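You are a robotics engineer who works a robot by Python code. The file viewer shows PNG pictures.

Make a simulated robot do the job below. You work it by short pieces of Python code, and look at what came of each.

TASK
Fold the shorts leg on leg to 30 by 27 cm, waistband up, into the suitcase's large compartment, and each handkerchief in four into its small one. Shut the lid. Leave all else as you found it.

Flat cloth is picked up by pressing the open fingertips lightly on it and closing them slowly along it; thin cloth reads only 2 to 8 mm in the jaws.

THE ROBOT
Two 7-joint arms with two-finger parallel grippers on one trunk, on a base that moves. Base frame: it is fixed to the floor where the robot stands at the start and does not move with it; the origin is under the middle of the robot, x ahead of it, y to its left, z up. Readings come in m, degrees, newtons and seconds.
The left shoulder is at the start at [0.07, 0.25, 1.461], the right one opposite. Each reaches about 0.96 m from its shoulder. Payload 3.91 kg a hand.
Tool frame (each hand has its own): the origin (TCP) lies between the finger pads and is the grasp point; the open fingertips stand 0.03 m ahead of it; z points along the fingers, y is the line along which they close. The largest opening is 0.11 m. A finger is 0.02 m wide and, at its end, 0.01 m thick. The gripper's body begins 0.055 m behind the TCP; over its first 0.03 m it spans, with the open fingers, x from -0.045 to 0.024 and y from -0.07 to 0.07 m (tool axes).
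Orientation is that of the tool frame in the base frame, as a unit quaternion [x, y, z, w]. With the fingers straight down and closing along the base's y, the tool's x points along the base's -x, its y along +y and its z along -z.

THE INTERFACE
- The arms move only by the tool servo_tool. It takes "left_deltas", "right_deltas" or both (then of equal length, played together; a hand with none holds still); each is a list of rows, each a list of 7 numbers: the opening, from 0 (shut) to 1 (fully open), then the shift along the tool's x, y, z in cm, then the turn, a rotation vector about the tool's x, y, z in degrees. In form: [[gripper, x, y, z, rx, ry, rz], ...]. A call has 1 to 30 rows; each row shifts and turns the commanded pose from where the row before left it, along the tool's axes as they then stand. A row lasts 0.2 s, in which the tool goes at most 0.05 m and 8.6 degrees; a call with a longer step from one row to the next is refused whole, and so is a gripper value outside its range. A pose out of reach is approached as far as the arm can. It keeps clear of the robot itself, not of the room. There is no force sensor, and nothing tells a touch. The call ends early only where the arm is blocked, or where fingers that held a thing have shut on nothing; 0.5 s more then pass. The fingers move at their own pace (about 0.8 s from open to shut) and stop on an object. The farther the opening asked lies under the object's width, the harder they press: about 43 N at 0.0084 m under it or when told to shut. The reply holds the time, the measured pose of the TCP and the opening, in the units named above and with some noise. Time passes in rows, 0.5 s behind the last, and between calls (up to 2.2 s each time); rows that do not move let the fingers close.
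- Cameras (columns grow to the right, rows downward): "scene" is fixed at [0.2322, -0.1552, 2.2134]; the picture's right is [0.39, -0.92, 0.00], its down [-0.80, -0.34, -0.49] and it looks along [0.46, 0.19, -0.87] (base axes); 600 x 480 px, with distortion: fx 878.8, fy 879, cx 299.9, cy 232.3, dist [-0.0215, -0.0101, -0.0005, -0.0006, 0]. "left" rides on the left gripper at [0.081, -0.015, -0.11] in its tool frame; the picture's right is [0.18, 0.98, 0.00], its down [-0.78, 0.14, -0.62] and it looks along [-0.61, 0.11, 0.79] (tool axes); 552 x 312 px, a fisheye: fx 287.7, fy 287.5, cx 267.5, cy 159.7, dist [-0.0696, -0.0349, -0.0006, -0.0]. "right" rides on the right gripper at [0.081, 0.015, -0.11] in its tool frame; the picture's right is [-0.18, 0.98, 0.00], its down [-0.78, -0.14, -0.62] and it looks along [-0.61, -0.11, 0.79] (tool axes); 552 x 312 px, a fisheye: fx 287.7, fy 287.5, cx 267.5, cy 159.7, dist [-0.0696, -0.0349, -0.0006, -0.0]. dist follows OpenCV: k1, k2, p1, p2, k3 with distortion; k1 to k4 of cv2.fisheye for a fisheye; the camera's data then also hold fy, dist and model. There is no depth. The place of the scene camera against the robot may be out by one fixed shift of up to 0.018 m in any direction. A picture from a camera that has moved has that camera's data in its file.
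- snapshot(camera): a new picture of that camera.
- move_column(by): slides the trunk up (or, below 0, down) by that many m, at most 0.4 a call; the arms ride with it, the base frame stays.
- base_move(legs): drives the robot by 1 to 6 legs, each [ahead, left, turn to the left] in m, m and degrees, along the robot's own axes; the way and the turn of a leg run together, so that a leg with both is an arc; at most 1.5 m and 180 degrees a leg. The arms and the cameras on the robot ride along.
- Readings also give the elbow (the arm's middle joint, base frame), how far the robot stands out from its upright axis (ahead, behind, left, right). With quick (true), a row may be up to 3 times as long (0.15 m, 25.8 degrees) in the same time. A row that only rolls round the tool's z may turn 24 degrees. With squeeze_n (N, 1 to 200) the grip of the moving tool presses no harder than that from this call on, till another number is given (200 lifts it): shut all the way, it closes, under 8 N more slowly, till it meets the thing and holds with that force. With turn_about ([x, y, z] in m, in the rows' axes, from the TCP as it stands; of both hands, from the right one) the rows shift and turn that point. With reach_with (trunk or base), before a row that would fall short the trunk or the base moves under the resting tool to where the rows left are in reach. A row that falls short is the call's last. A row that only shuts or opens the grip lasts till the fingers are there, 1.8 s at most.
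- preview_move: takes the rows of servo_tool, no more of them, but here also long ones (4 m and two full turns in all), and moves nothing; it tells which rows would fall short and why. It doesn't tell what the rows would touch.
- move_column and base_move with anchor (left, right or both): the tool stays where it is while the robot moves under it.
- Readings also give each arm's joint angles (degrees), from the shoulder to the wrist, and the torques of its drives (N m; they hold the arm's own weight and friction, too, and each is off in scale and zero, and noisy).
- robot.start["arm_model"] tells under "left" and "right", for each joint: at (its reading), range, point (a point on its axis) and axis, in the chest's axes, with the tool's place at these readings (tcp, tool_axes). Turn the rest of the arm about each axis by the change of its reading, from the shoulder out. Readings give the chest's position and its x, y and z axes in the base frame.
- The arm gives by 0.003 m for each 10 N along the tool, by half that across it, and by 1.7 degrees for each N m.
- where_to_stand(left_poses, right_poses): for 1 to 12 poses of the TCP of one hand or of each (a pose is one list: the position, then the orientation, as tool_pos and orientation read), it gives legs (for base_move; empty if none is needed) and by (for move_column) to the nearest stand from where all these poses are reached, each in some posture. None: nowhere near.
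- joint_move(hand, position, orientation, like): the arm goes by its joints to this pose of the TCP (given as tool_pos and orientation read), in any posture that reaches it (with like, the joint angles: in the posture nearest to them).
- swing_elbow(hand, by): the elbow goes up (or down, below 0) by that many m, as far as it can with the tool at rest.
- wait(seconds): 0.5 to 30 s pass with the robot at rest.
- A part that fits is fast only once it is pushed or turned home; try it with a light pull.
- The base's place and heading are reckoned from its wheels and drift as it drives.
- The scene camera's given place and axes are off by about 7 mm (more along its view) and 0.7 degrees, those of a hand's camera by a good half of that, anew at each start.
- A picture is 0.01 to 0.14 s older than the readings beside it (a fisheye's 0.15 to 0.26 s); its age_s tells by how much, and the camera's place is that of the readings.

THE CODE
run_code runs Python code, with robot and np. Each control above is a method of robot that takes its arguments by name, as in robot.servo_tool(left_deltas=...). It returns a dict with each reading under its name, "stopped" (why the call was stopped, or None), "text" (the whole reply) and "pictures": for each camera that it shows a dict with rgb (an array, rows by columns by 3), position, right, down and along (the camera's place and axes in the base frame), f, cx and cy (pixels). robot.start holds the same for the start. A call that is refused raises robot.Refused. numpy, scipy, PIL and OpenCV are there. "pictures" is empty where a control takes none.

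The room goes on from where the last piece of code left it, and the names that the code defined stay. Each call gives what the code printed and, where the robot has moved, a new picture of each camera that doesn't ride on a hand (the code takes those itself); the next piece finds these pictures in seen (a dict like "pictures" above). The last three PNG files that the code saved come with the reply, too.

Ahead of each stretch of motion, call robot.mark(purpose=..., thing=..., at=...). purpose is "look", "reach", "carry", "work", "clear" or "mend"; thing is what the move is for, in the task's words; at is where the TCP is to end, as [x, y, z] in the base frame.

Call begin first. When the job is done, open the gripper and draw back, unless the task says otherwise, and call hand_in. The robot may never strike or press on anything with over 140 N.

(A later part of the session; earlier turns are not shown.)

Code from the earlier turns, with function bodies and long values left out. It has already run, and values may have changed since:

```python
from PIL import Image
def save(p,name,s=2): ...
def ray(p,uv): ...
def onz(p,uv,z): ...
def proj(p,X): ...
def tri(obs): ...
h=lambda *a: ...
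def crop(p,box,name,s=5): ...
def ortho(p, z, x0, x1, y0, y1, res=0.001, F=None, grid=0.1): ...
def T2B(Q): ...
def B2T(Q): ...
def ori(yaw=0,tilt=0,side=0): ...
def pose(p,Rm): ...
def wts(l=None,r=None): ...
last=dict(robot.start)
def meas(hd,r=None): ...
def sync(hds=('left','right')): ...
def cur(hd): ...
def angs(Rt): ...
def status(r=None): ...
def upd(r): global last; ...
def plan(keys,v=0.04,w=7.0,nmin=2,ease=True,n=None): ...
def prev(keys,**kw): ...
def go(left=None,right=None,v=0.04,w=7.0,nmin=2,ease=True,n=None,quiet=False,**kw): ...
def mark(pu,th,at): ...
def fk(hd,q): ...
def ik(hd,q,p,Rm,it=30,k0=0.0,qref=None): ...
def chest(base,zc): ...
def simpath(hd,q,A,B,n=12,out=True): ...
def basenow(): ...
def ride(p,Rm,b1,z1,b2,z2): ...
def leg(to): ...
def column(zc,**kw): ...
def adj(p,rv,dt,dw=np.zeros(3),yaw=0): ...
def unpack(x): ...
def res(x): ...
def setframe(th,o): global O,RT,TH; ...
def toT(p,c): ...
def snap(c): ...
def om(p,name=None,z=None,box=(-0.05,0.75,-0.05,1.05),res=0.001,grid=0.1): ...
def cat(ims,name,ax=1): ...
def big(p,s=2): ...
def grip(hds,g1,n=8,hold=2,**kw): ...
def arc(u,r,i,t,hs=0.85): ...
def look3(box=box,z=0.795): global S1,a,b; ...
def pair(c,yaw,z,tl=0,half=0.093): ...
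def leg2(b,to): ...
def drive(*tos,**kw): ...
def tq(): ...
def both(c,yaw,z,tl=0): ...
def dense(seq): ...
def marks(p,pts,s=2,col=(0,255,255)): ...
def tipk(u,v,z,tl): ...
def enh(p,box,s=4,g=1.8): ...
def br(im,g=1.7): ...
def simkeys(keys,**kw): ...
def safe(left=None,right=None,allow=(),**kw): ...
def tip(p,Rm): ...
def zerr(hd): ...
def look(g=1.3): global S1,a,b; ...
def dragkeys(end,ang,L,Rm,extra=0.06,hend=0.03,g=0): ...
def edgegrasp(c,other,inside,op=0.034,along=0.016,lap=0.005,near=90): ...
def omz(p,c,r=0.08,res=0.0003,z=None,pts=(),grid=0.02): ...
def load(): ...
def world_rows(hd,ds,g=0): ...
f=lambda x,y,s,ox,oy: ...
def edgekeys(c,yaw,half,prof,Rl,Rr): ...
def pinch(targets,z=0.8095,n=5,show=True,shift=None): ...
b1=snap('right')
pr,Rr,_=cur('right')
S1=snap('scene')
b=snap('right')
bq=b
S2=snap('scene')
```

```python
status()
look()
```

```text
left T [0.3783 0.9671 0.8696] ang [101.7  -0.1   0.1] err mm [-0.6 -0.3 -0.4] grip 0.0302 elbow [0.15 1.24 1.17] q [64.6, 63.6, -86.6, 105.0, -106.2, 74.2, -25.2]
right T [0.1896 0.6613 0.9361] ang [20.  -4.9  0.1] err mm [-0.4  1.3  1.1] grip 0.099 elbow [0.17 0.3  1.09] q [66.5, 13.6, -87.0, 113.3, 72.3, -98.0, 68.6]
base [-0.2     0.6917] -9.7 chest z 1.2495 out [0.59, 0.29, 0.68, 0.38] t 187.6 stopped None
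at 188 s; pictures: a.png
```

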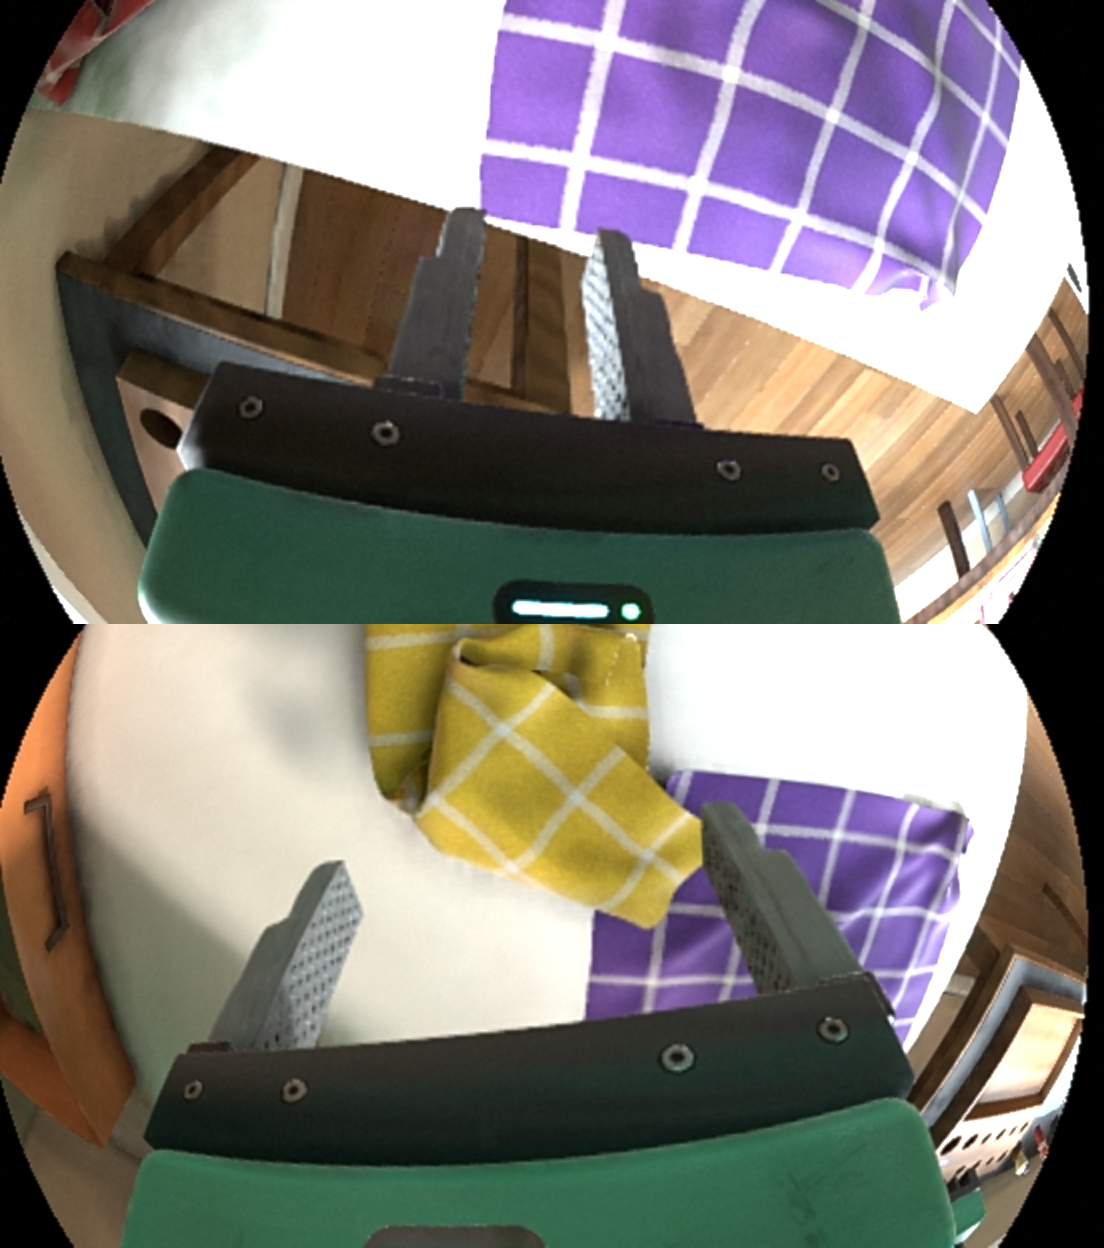

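```python
im1=om(b,None,z=0.785,box=(0.0,0.45,0.45,1.02),res=0.0006,grid=0.05)
im2=om(S1,None,z=0.785,box=(0.0,0.72,0.45,1.02),res=0.0008,grid=0.05)
cat([im1,im2],'b.png')
save(S1,'c.png')
```

```text
at 188 s; pictures: b.png, c.png
```

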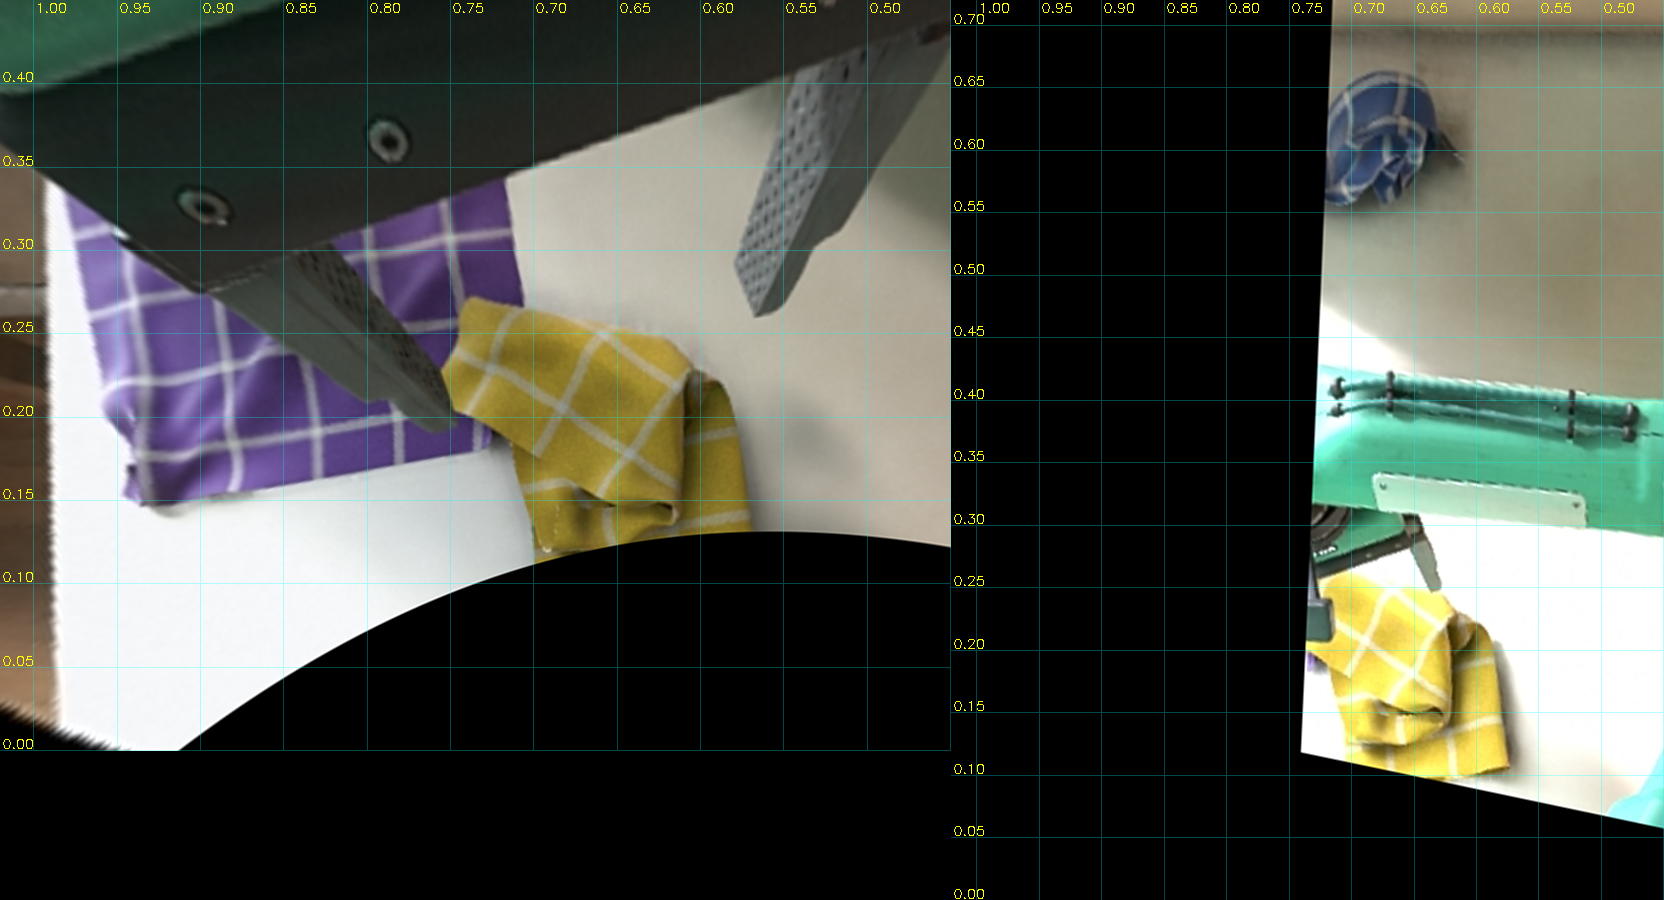

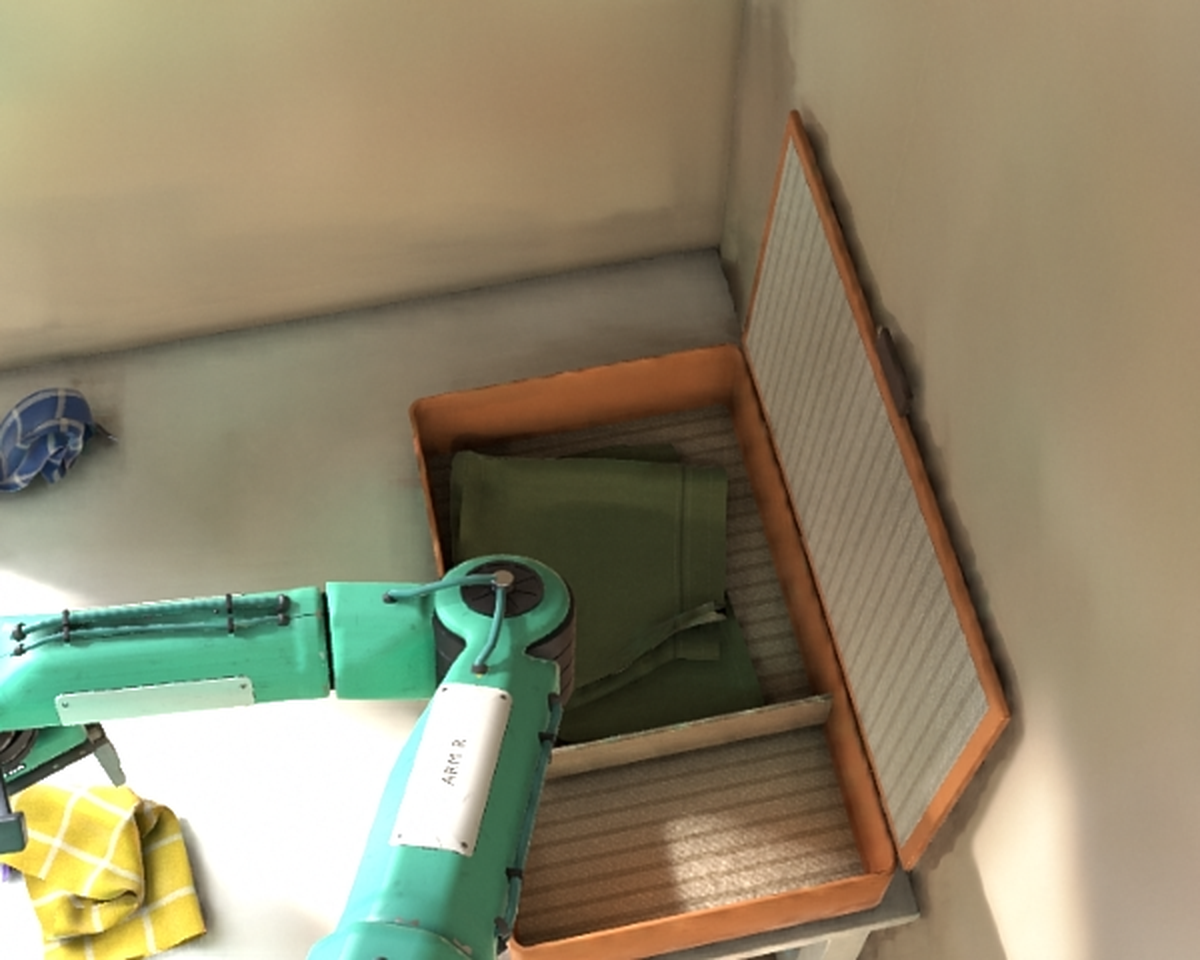

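```python
b_prev=b
Rr=ori(18,0,0)
mark('mend','yellow handkerchief',[0.21,0.752,0.812])
ok=safe(right=[(tip([0.208,0.75,0.835],Rr),Rr,0.42)],v=0.035)
look()
cat([enh(b_prev,(180,0,420,170),4,1.2),enh(b,(140,0,380,170),4,1.2)],'b.png',0)
```

```text
5 rows: every row is in reach
left T [0.3784 0.9671 0.8696] ang [101.7  -0.1   0.1] err mm [-0.5 -0.3 -0.4] grip 0.0302 elbow [0.15 1.24 1.17] q [64.6, 63.5, -86.6, 105.0, -106.3, 74.3, -25.1]
right T [0.2079 0.7512 0.8656] ang [17.9 -0.1 -0.2] err mm [-0.1  1.2  0.6] grip 0.046 elbow [0.18 0.38 1.06] q [62.0, 1.6, -93.0, 99.2, 61.7, -91.1, 70.4]
base [-0.2     0.6917] -9.7 chest z 1.2496 out [0.59, 0.29, 0.68, 0.31] t 189.2 stopped None
at 189 s; pictures: scene, a.png, b.png
```

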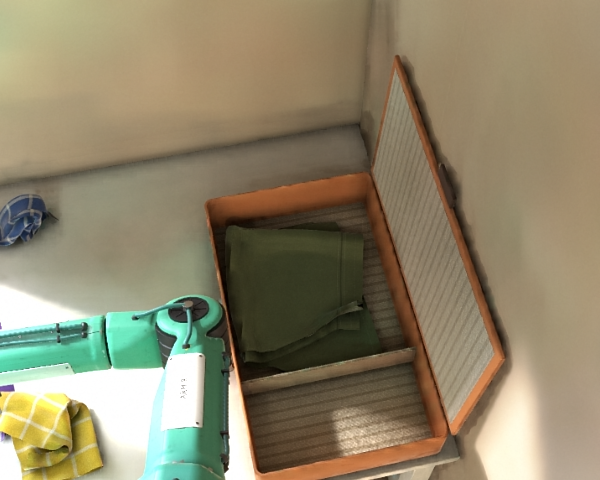

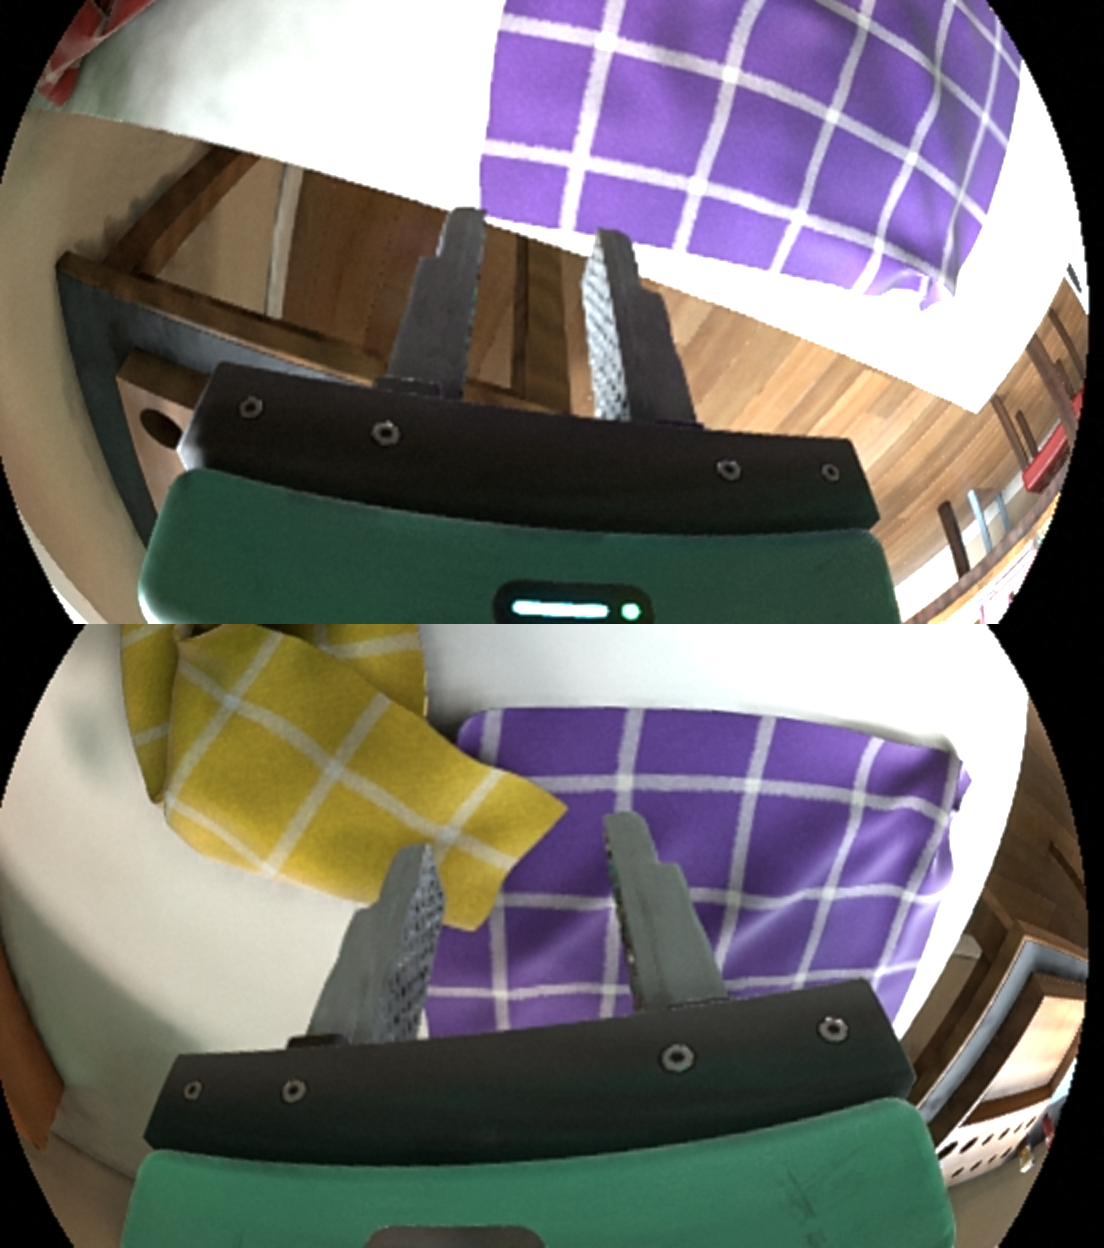

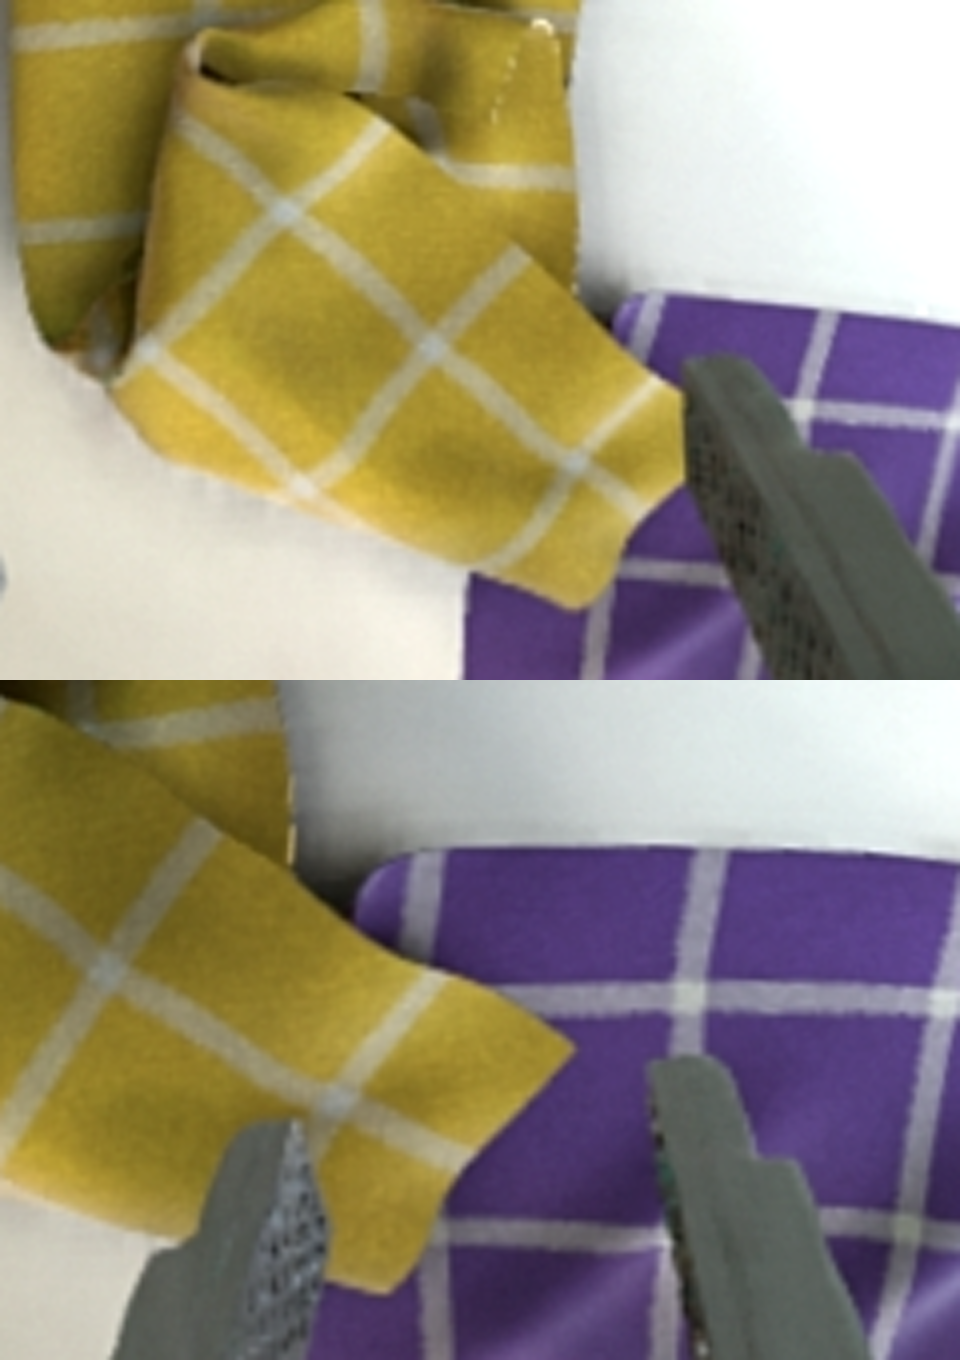

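```python
pairs={'cross1':((577,463),(335,1103-680)),'cross2':((433,347),(107,972-680)),'endstripe1':((655,380),(437,972-680)),'endstripe2':((518,247),(212,823-680)),'sidestripe':((643,510),(467,1165-680)),'roll':((580,608),(385,1293-680)),
'pur_edge':((828,312),(712,850-680)),'pur_cross':((803,412),(690,997-680)),'pur_e0':((657,295),(428,851-680))}
for k,(p1,p2) in pairs.items():
    print(k,tri([(b_prev,f(*p1,4,180,0)),(b,f(*p2,4,140,0))]))
for z in (0.782,0.79,0.80): print(z,onz(b,f(575,1048-680,4,140,0),z))
```

```text
cross1 (array([0.2249, 0.7231, 0.7955]), [array([0., 0.]), array([ 0., -0.])])
cross2 (array([0.2015, 0.6817, 0.7985]), [array([0. , 0.1]), array([-0., -0.])])
endstripe1 (array([0.2006, 0.7383, 0.7894]), [array([ 0. , -0.4]), array([0. , 0.5])])
endstripe2 (array([0.1758, 0.6972, 0.7894]), [array([-0. ,  0.3]), array([ 0. , -0.4])])
sidestripe (array([0.2397, 0.7478, 0.7849]), [array([0.2, 0.9]), array([-0.3, -1.2])])
roll (array([0.2654, 0.7353, 0.7956]), [array([0., 0.]), array([-0., -0.])])
pur_edge (array([0.1728, 0.7821, 0.7814]), [array([ 0. , -0.2]), array([-0. ,  0.4])])
pur_cross (array([0.2016, 0.7839, 0.7817]), [array([-0. , -0.4]), array([0.1, 0.6])])
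pur_e0 (array([0.1798, 0.7341, 0.7856]), [array([ 0.1, -0.4]), array([-0. ,  0.6])])
0.782 [[0.2146 0.7648 0.782 ]]
0.79 [[0.2111 0.7639 0.79  ]]
0.8 [[0.2066 0.7627 0.8   ]]
at 189 s; pictures: none, as the robot has not moved
```

```python
Rr=ori(55,0,0)
pc=np.array([0.2125,0.743])
ok=safe(right=[(tip([pc[0],pc[1],0.802],Rr),Rr,0.33),(tip([pc[0],pc[1],0.7855],Rr),Rr,0.33)],v=0.02)
b=snap('right'); print(load())
cat([enh(b,(140,0,400,190),4,1.2)],'b.png',0)
```

```text
8 rows: every row is in reach
left T [0.3784 0.9673 0.8694] ang [101.7  -0.1   0.1] err mm [-0.5 -0.1 -0.6] grip 0.0302 elbow [0.15 1.24 1.17] q [64.5, 63.5, -86.6, 105.0, -106.3, 74.2, -25.1]
right T [0.2122 0.7445 0.8167] ang [55.1  0.   0.3] err mm [-0.3  1.5  1.2] grip 0.036 elbow [0.18 0.38 1.07] q [63.5, 1.9, -100.6, 95.3, 62.3, -81.9, 32.9]
base [-0.2     0.6917] -9.7 chest z 1.2501 out [0.59, 0.29, 0.68, 0.31] t 191.0 stopped None
{'left': [-0.5, -0.1, -0.6], 'right': [-0.3, 1.5, 1.2]}
at 191 s; pictures: scene, b.png
```

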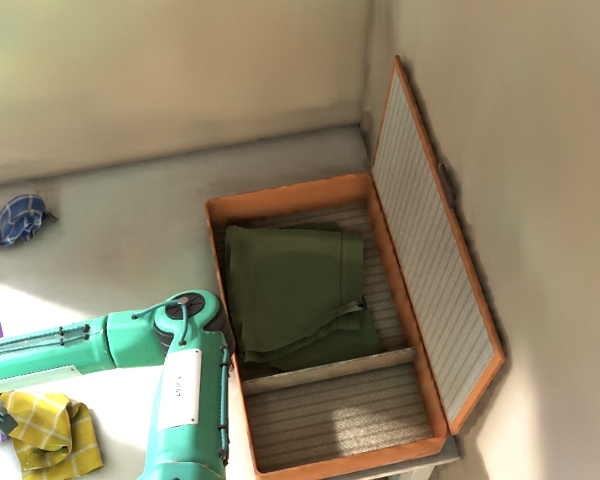

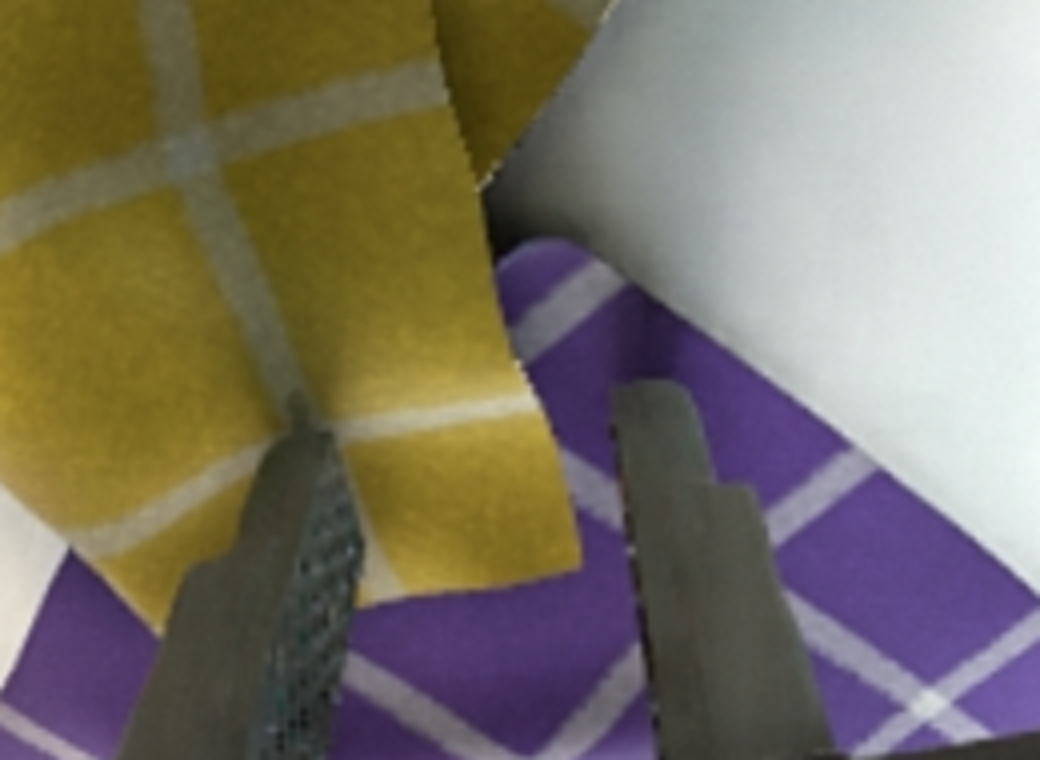

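```python
sh=np.array([0.82,-0.57,0])*0.006
go(right=[(cur('right')[0]+sh,None,0.0)],n=5,ease=False,quiet=True)
b1=snap('right'); print(last['right_grip_width'])
cat([enh(b1,(140,0,400,190),4,1.2)],'b.png',0)
```

```text
0.0008
at 192 s; pictures: scene, b.png
```

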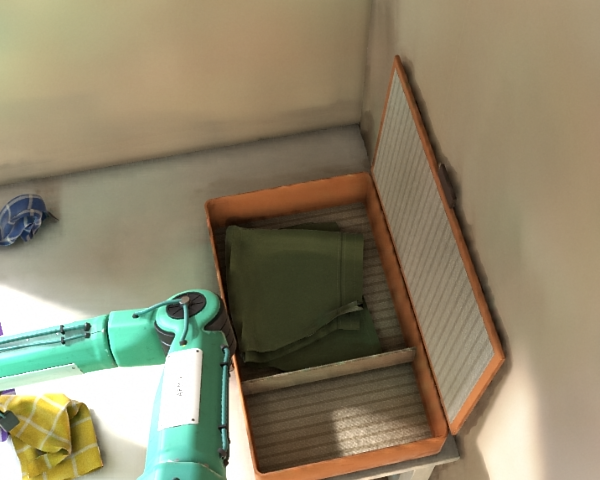

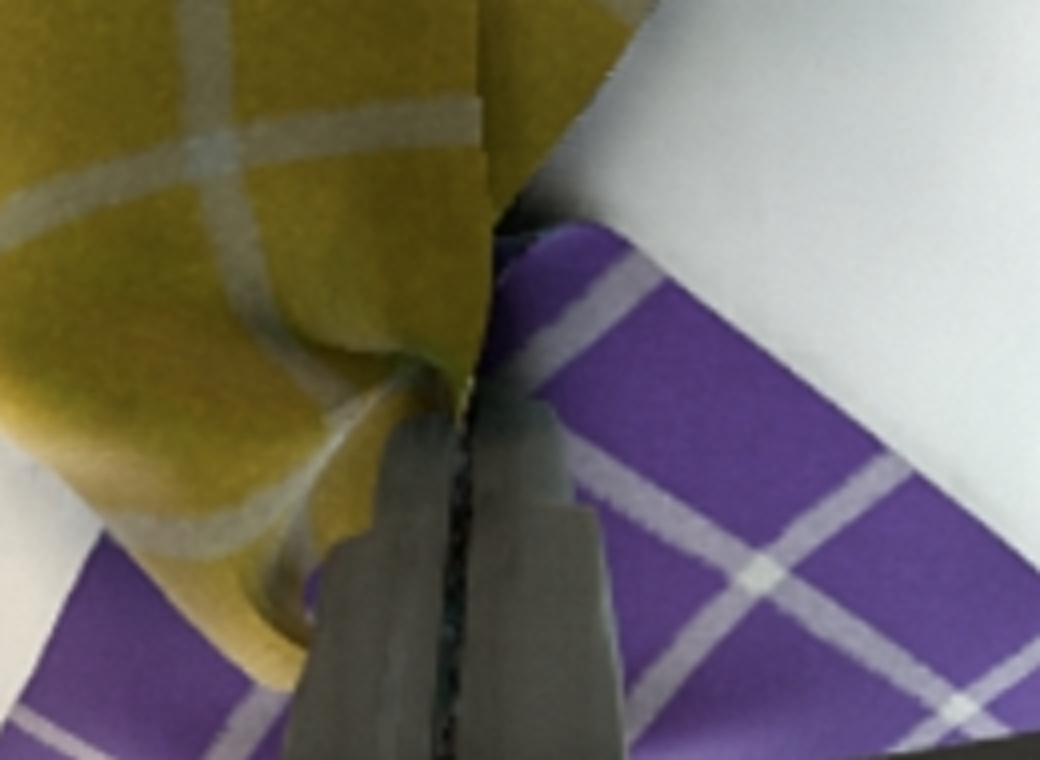

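```python
Z0=0.783
mark('work','yellow handkerchief',[0.10,0.685,0.83])
R1=ori(60);R2=ori(72);R3=ori(85);R4=ori(92)
ks=[(tip([0.208,0.728,Z0+0.04],R1),R1,0),(tip([0.185,0.685,Z0+0.105],R2),R2,0),(tip([0.16,0.64,Z0+0.085],R3),R3,0),(tip([0.135,0.635,Z0+0.055],R4),R4,0)]
ok=safe(right=ks,v=0.025)
look(); print(load())
cat([enh(S1,(0,370,130,480),6,1.0)],'b.png')
```

```text
11 rows: every row is in reach
left T [0.3784 0.9674 0.8695] ang [101.7  -0.2   0.2] err mm [-0.5  0.  -0.5] grip 0.0302 elbow [0.15 1.24 1.17] q [64.6, 63.6, -86.6, 105.0, -106.2, 74.2, -25.2]
right T [0.1347 0.6364 0.8693] ang [91.8 -0.2  0.2] err mm [-0.3  1.4  1.3] grip 0.0008 elbow [0.17 0.27 1.11] q [70.4, 17.4, -104.9, 121.5, 63.0, -83.1, 6.6]
base [-0.2     0.6917] -9.7 chest z 1.2496 out [0.59, 0.29, 0.68, 0.42] t 194.9 stopped None
{'left': [-0.5, 0.0, -0.5], 'right': [-0.3, 1.4, 1.3]}
at 195 s; pictures: scene, a.png, b.png
```

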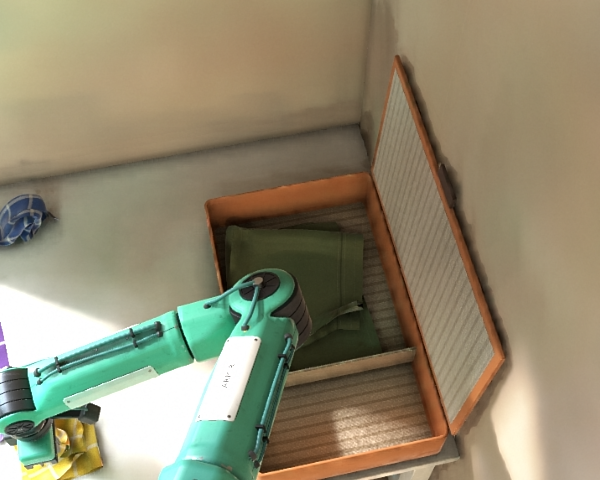

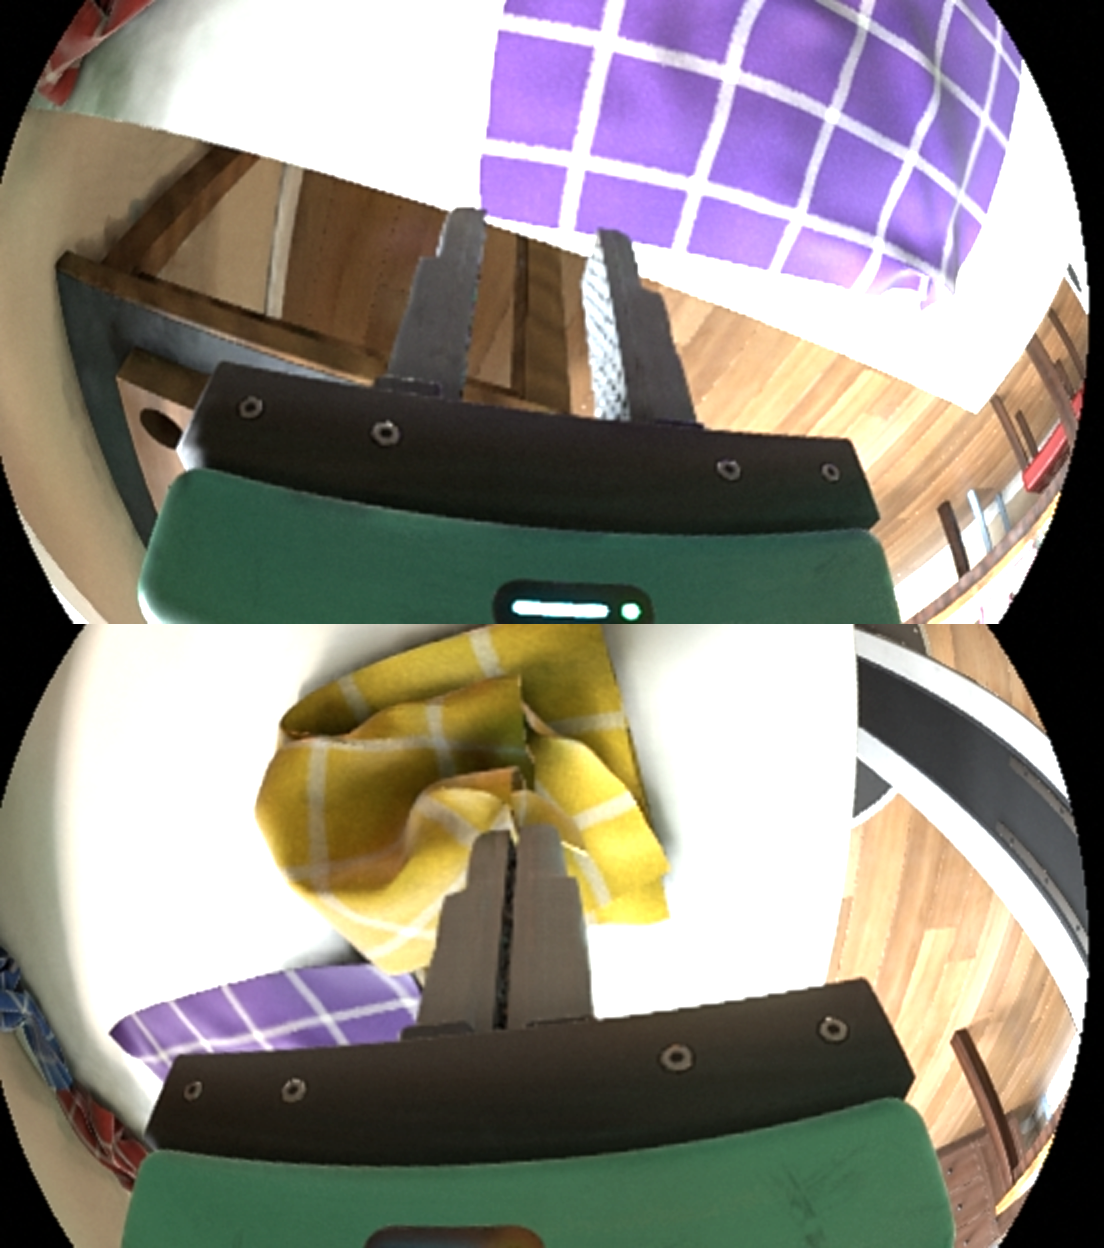

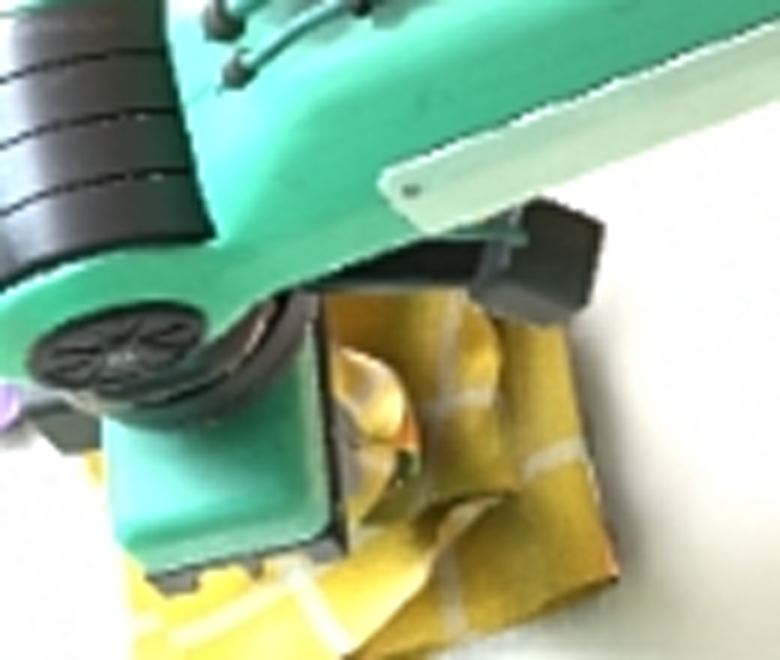

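```python
R5=ori(95,0,0)
ks=[(tip([0.112,0.66,Z0+0.035],R5),R5,0),(tip([0.097,0.685,Z0+0.012],R5),R5,0)]
ok=safe(right=ks,v=0.02)
b1=snap('right')
cat([br(big(b1),1.0),om(b1,None,z=0.788,box=(0.03,0.33,0.5,0.8),res=0.3/624,grid=0.05)[:624]],'b.png')
```

```text
6 rows: every row is in reach
left T [0.3784 0.9672 0.8695] ang [101.7  -0.1   0.1] err mm [-0.5 -0.2 -0.5] grip 0.0302 elbow [0.15 1.24 1.17] q [64.6, 63.5, -86.6, 105.0, -106.2, 74.2, -25.2]
right T [0.0966 0.6863 0.8258] ang [94.7 -0.2  0.1] err mm [-0.4  1.3  0.8] grip 0.0008 elbow [0.17 0.33 1.07] q [64.6, 9.2, -108.9, 117.4, 57.0, -83.1, 9.9]
base [-0.2     0.6917] -9.7 chest z 1.2496 out [0.59, 0.29, 0.68, 0.37] t 196.6 stopped None
at 197 s; pictures: scene, b.png
```

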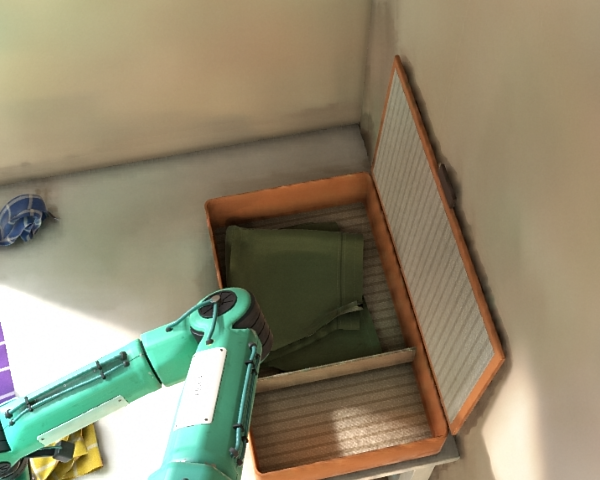

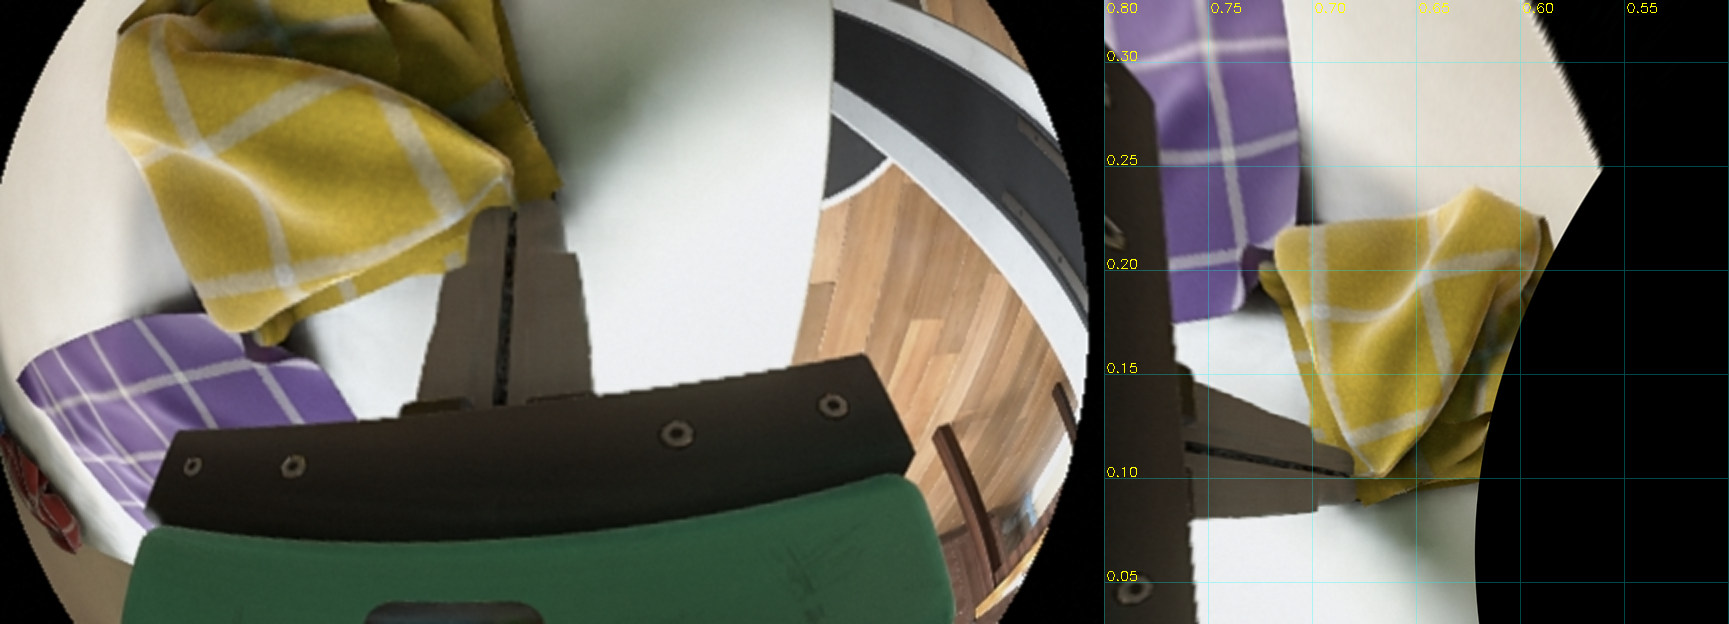

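```python
mark('clear','yellow handkerchief',[0.12,0.62,0.89])
p0=cur('right')[0]
ks=[(p0+[-0.003,0,0.0],R5,0.22),(p0+[-0.003,0,0.03],R5,0.3),(tip([0.115,0.615,0.875],ori(95)),ori(95),0.3)]
ok=safe(right=ks,v=0.02)
look()
cat([br(big(b),1.0),enh(S1,(0,376,130,480),6,1.0)],'b.png')
```

```text
8 rows: every row is in reach
left T [0.3784 0.9674 0.8695] ang [101.7  -0.2   0.2] err mm [-0.5  0.  -0.5] grip 0.0302 elbow [0.15 1.24 1.17] q [64.6, 63.6, -86.6, 104.9, -106.2, 74.2, -25.2]
right T [0.1144 0.6161 0.906 ] ang [94.9 -0.2  0.2] err mm [-0.6  1.1  1. ] grip 0.0328 elbow [0.16 0.25 1.13] q [73.0, 20.4, -103.1, 128.5, 65.7, -85.8, 6.1]
base [-0.2     0.6917] -9.7 chest z 1.2498 out [0.59, 0.29, 0.68, 0.44] t 199.3 stopped None
at 199 s; pictures: scene, a.png, b.png
```

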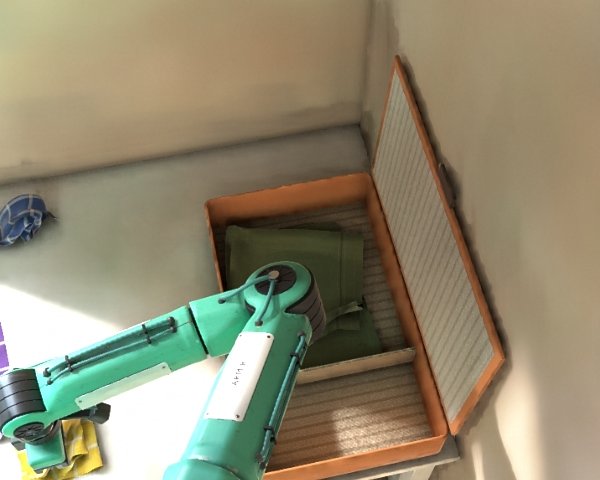

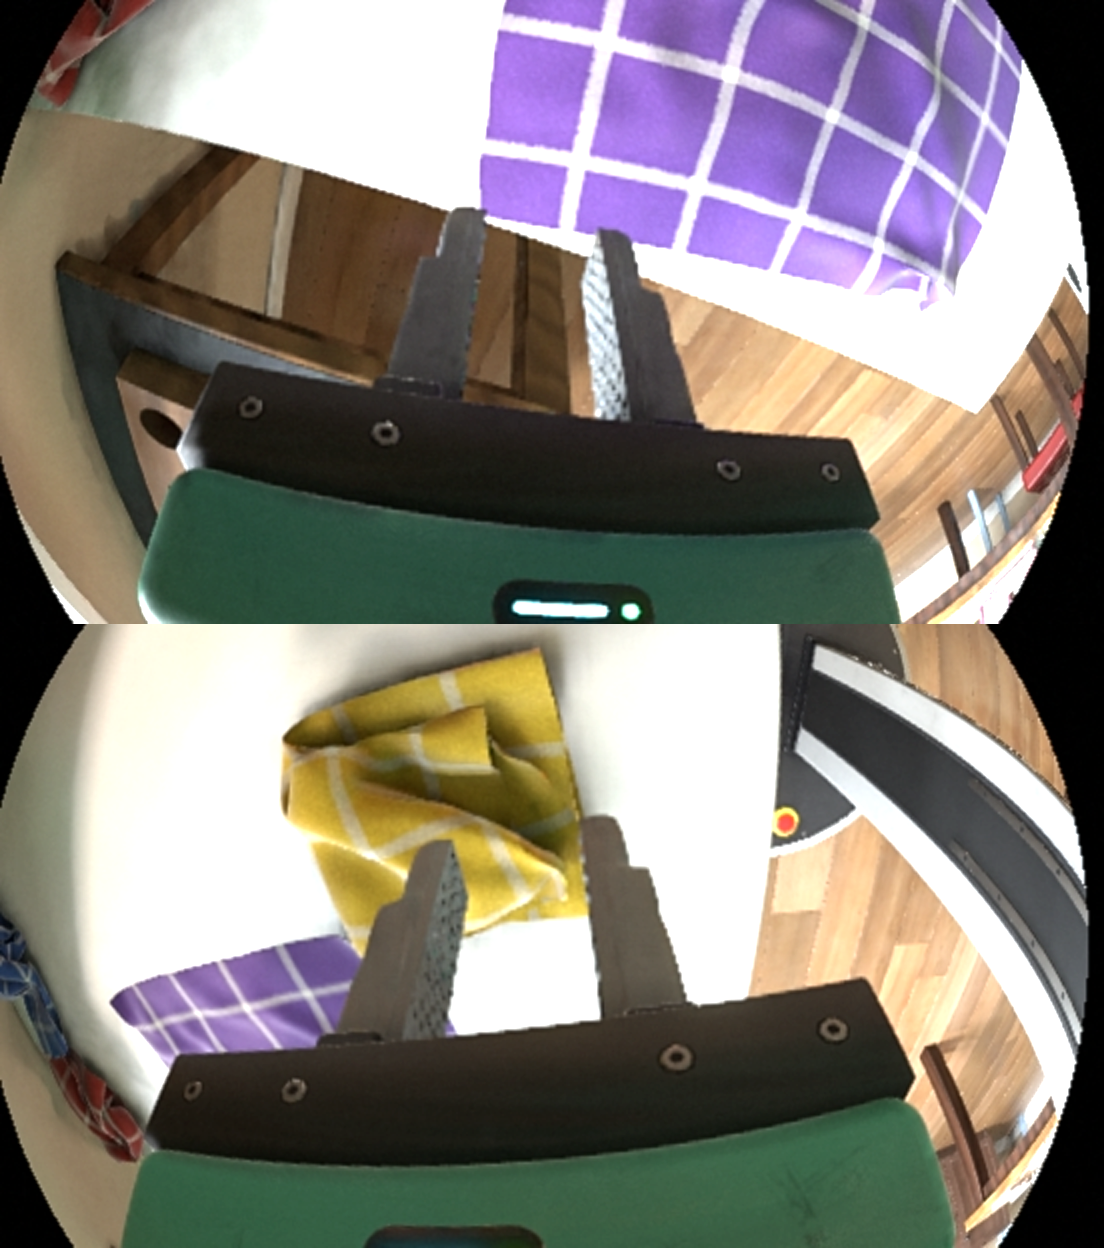

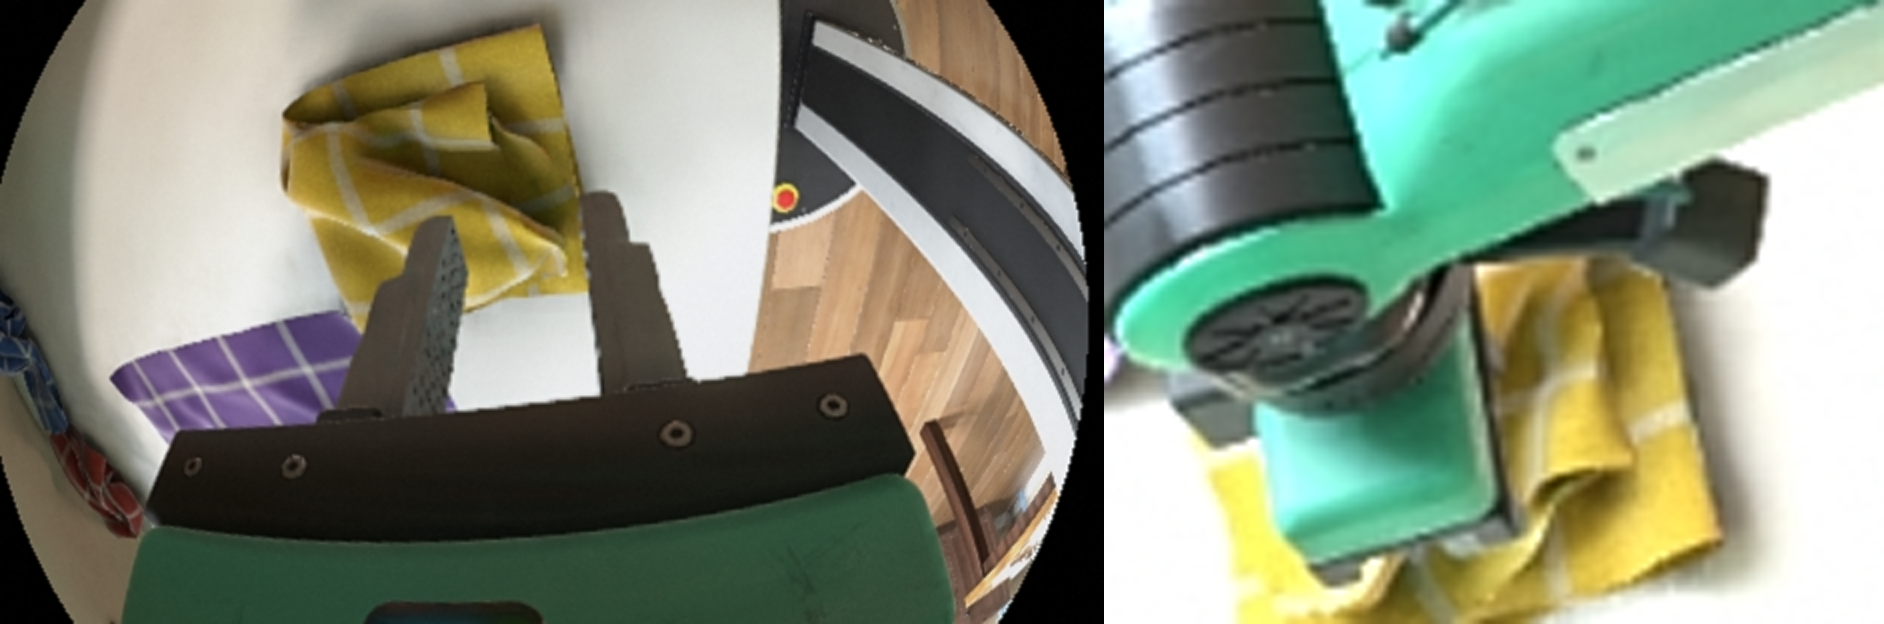

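```python
cat([enh(b,(120,0,320,170),6,1.0)],'b.png')
for nm,(pb,ps) in {'hairpin':((486/2,85/2),(f(1630-1104,468,6,0,376))),'foldcorner':((540/2,26/2),f(1720-1104,542,6,0,376)),'stripe_end':((495/2,146/2),f(1530-1104,485,6,0,376))}.items():
    print(nm,tri([(b,np.array(pb)),(S1,np.array(ps))]))
Image.fromarray(om(b,None,z=0.79,box=(0.05,0.29,0.53,0.77),res=0.0003,grid=0.02)).save('c.png')
```

```text
hairpin (array([0.1317, 0.5954, 0.7839]), [array([-0.3,  1.6]), array([0.8, 0.1])])
foldcorner (array([0.1069, 0.5724, 0.7838]), [array([0.4, 2.4]), array([ 1.3, -0.4])])
stripe_end (array([0.1314, 0.6224, 0.7866]), [array([-0.8,  1.4]), array([0.7, 0.4])])
at 199 s; pictures: b.png, c.png
```

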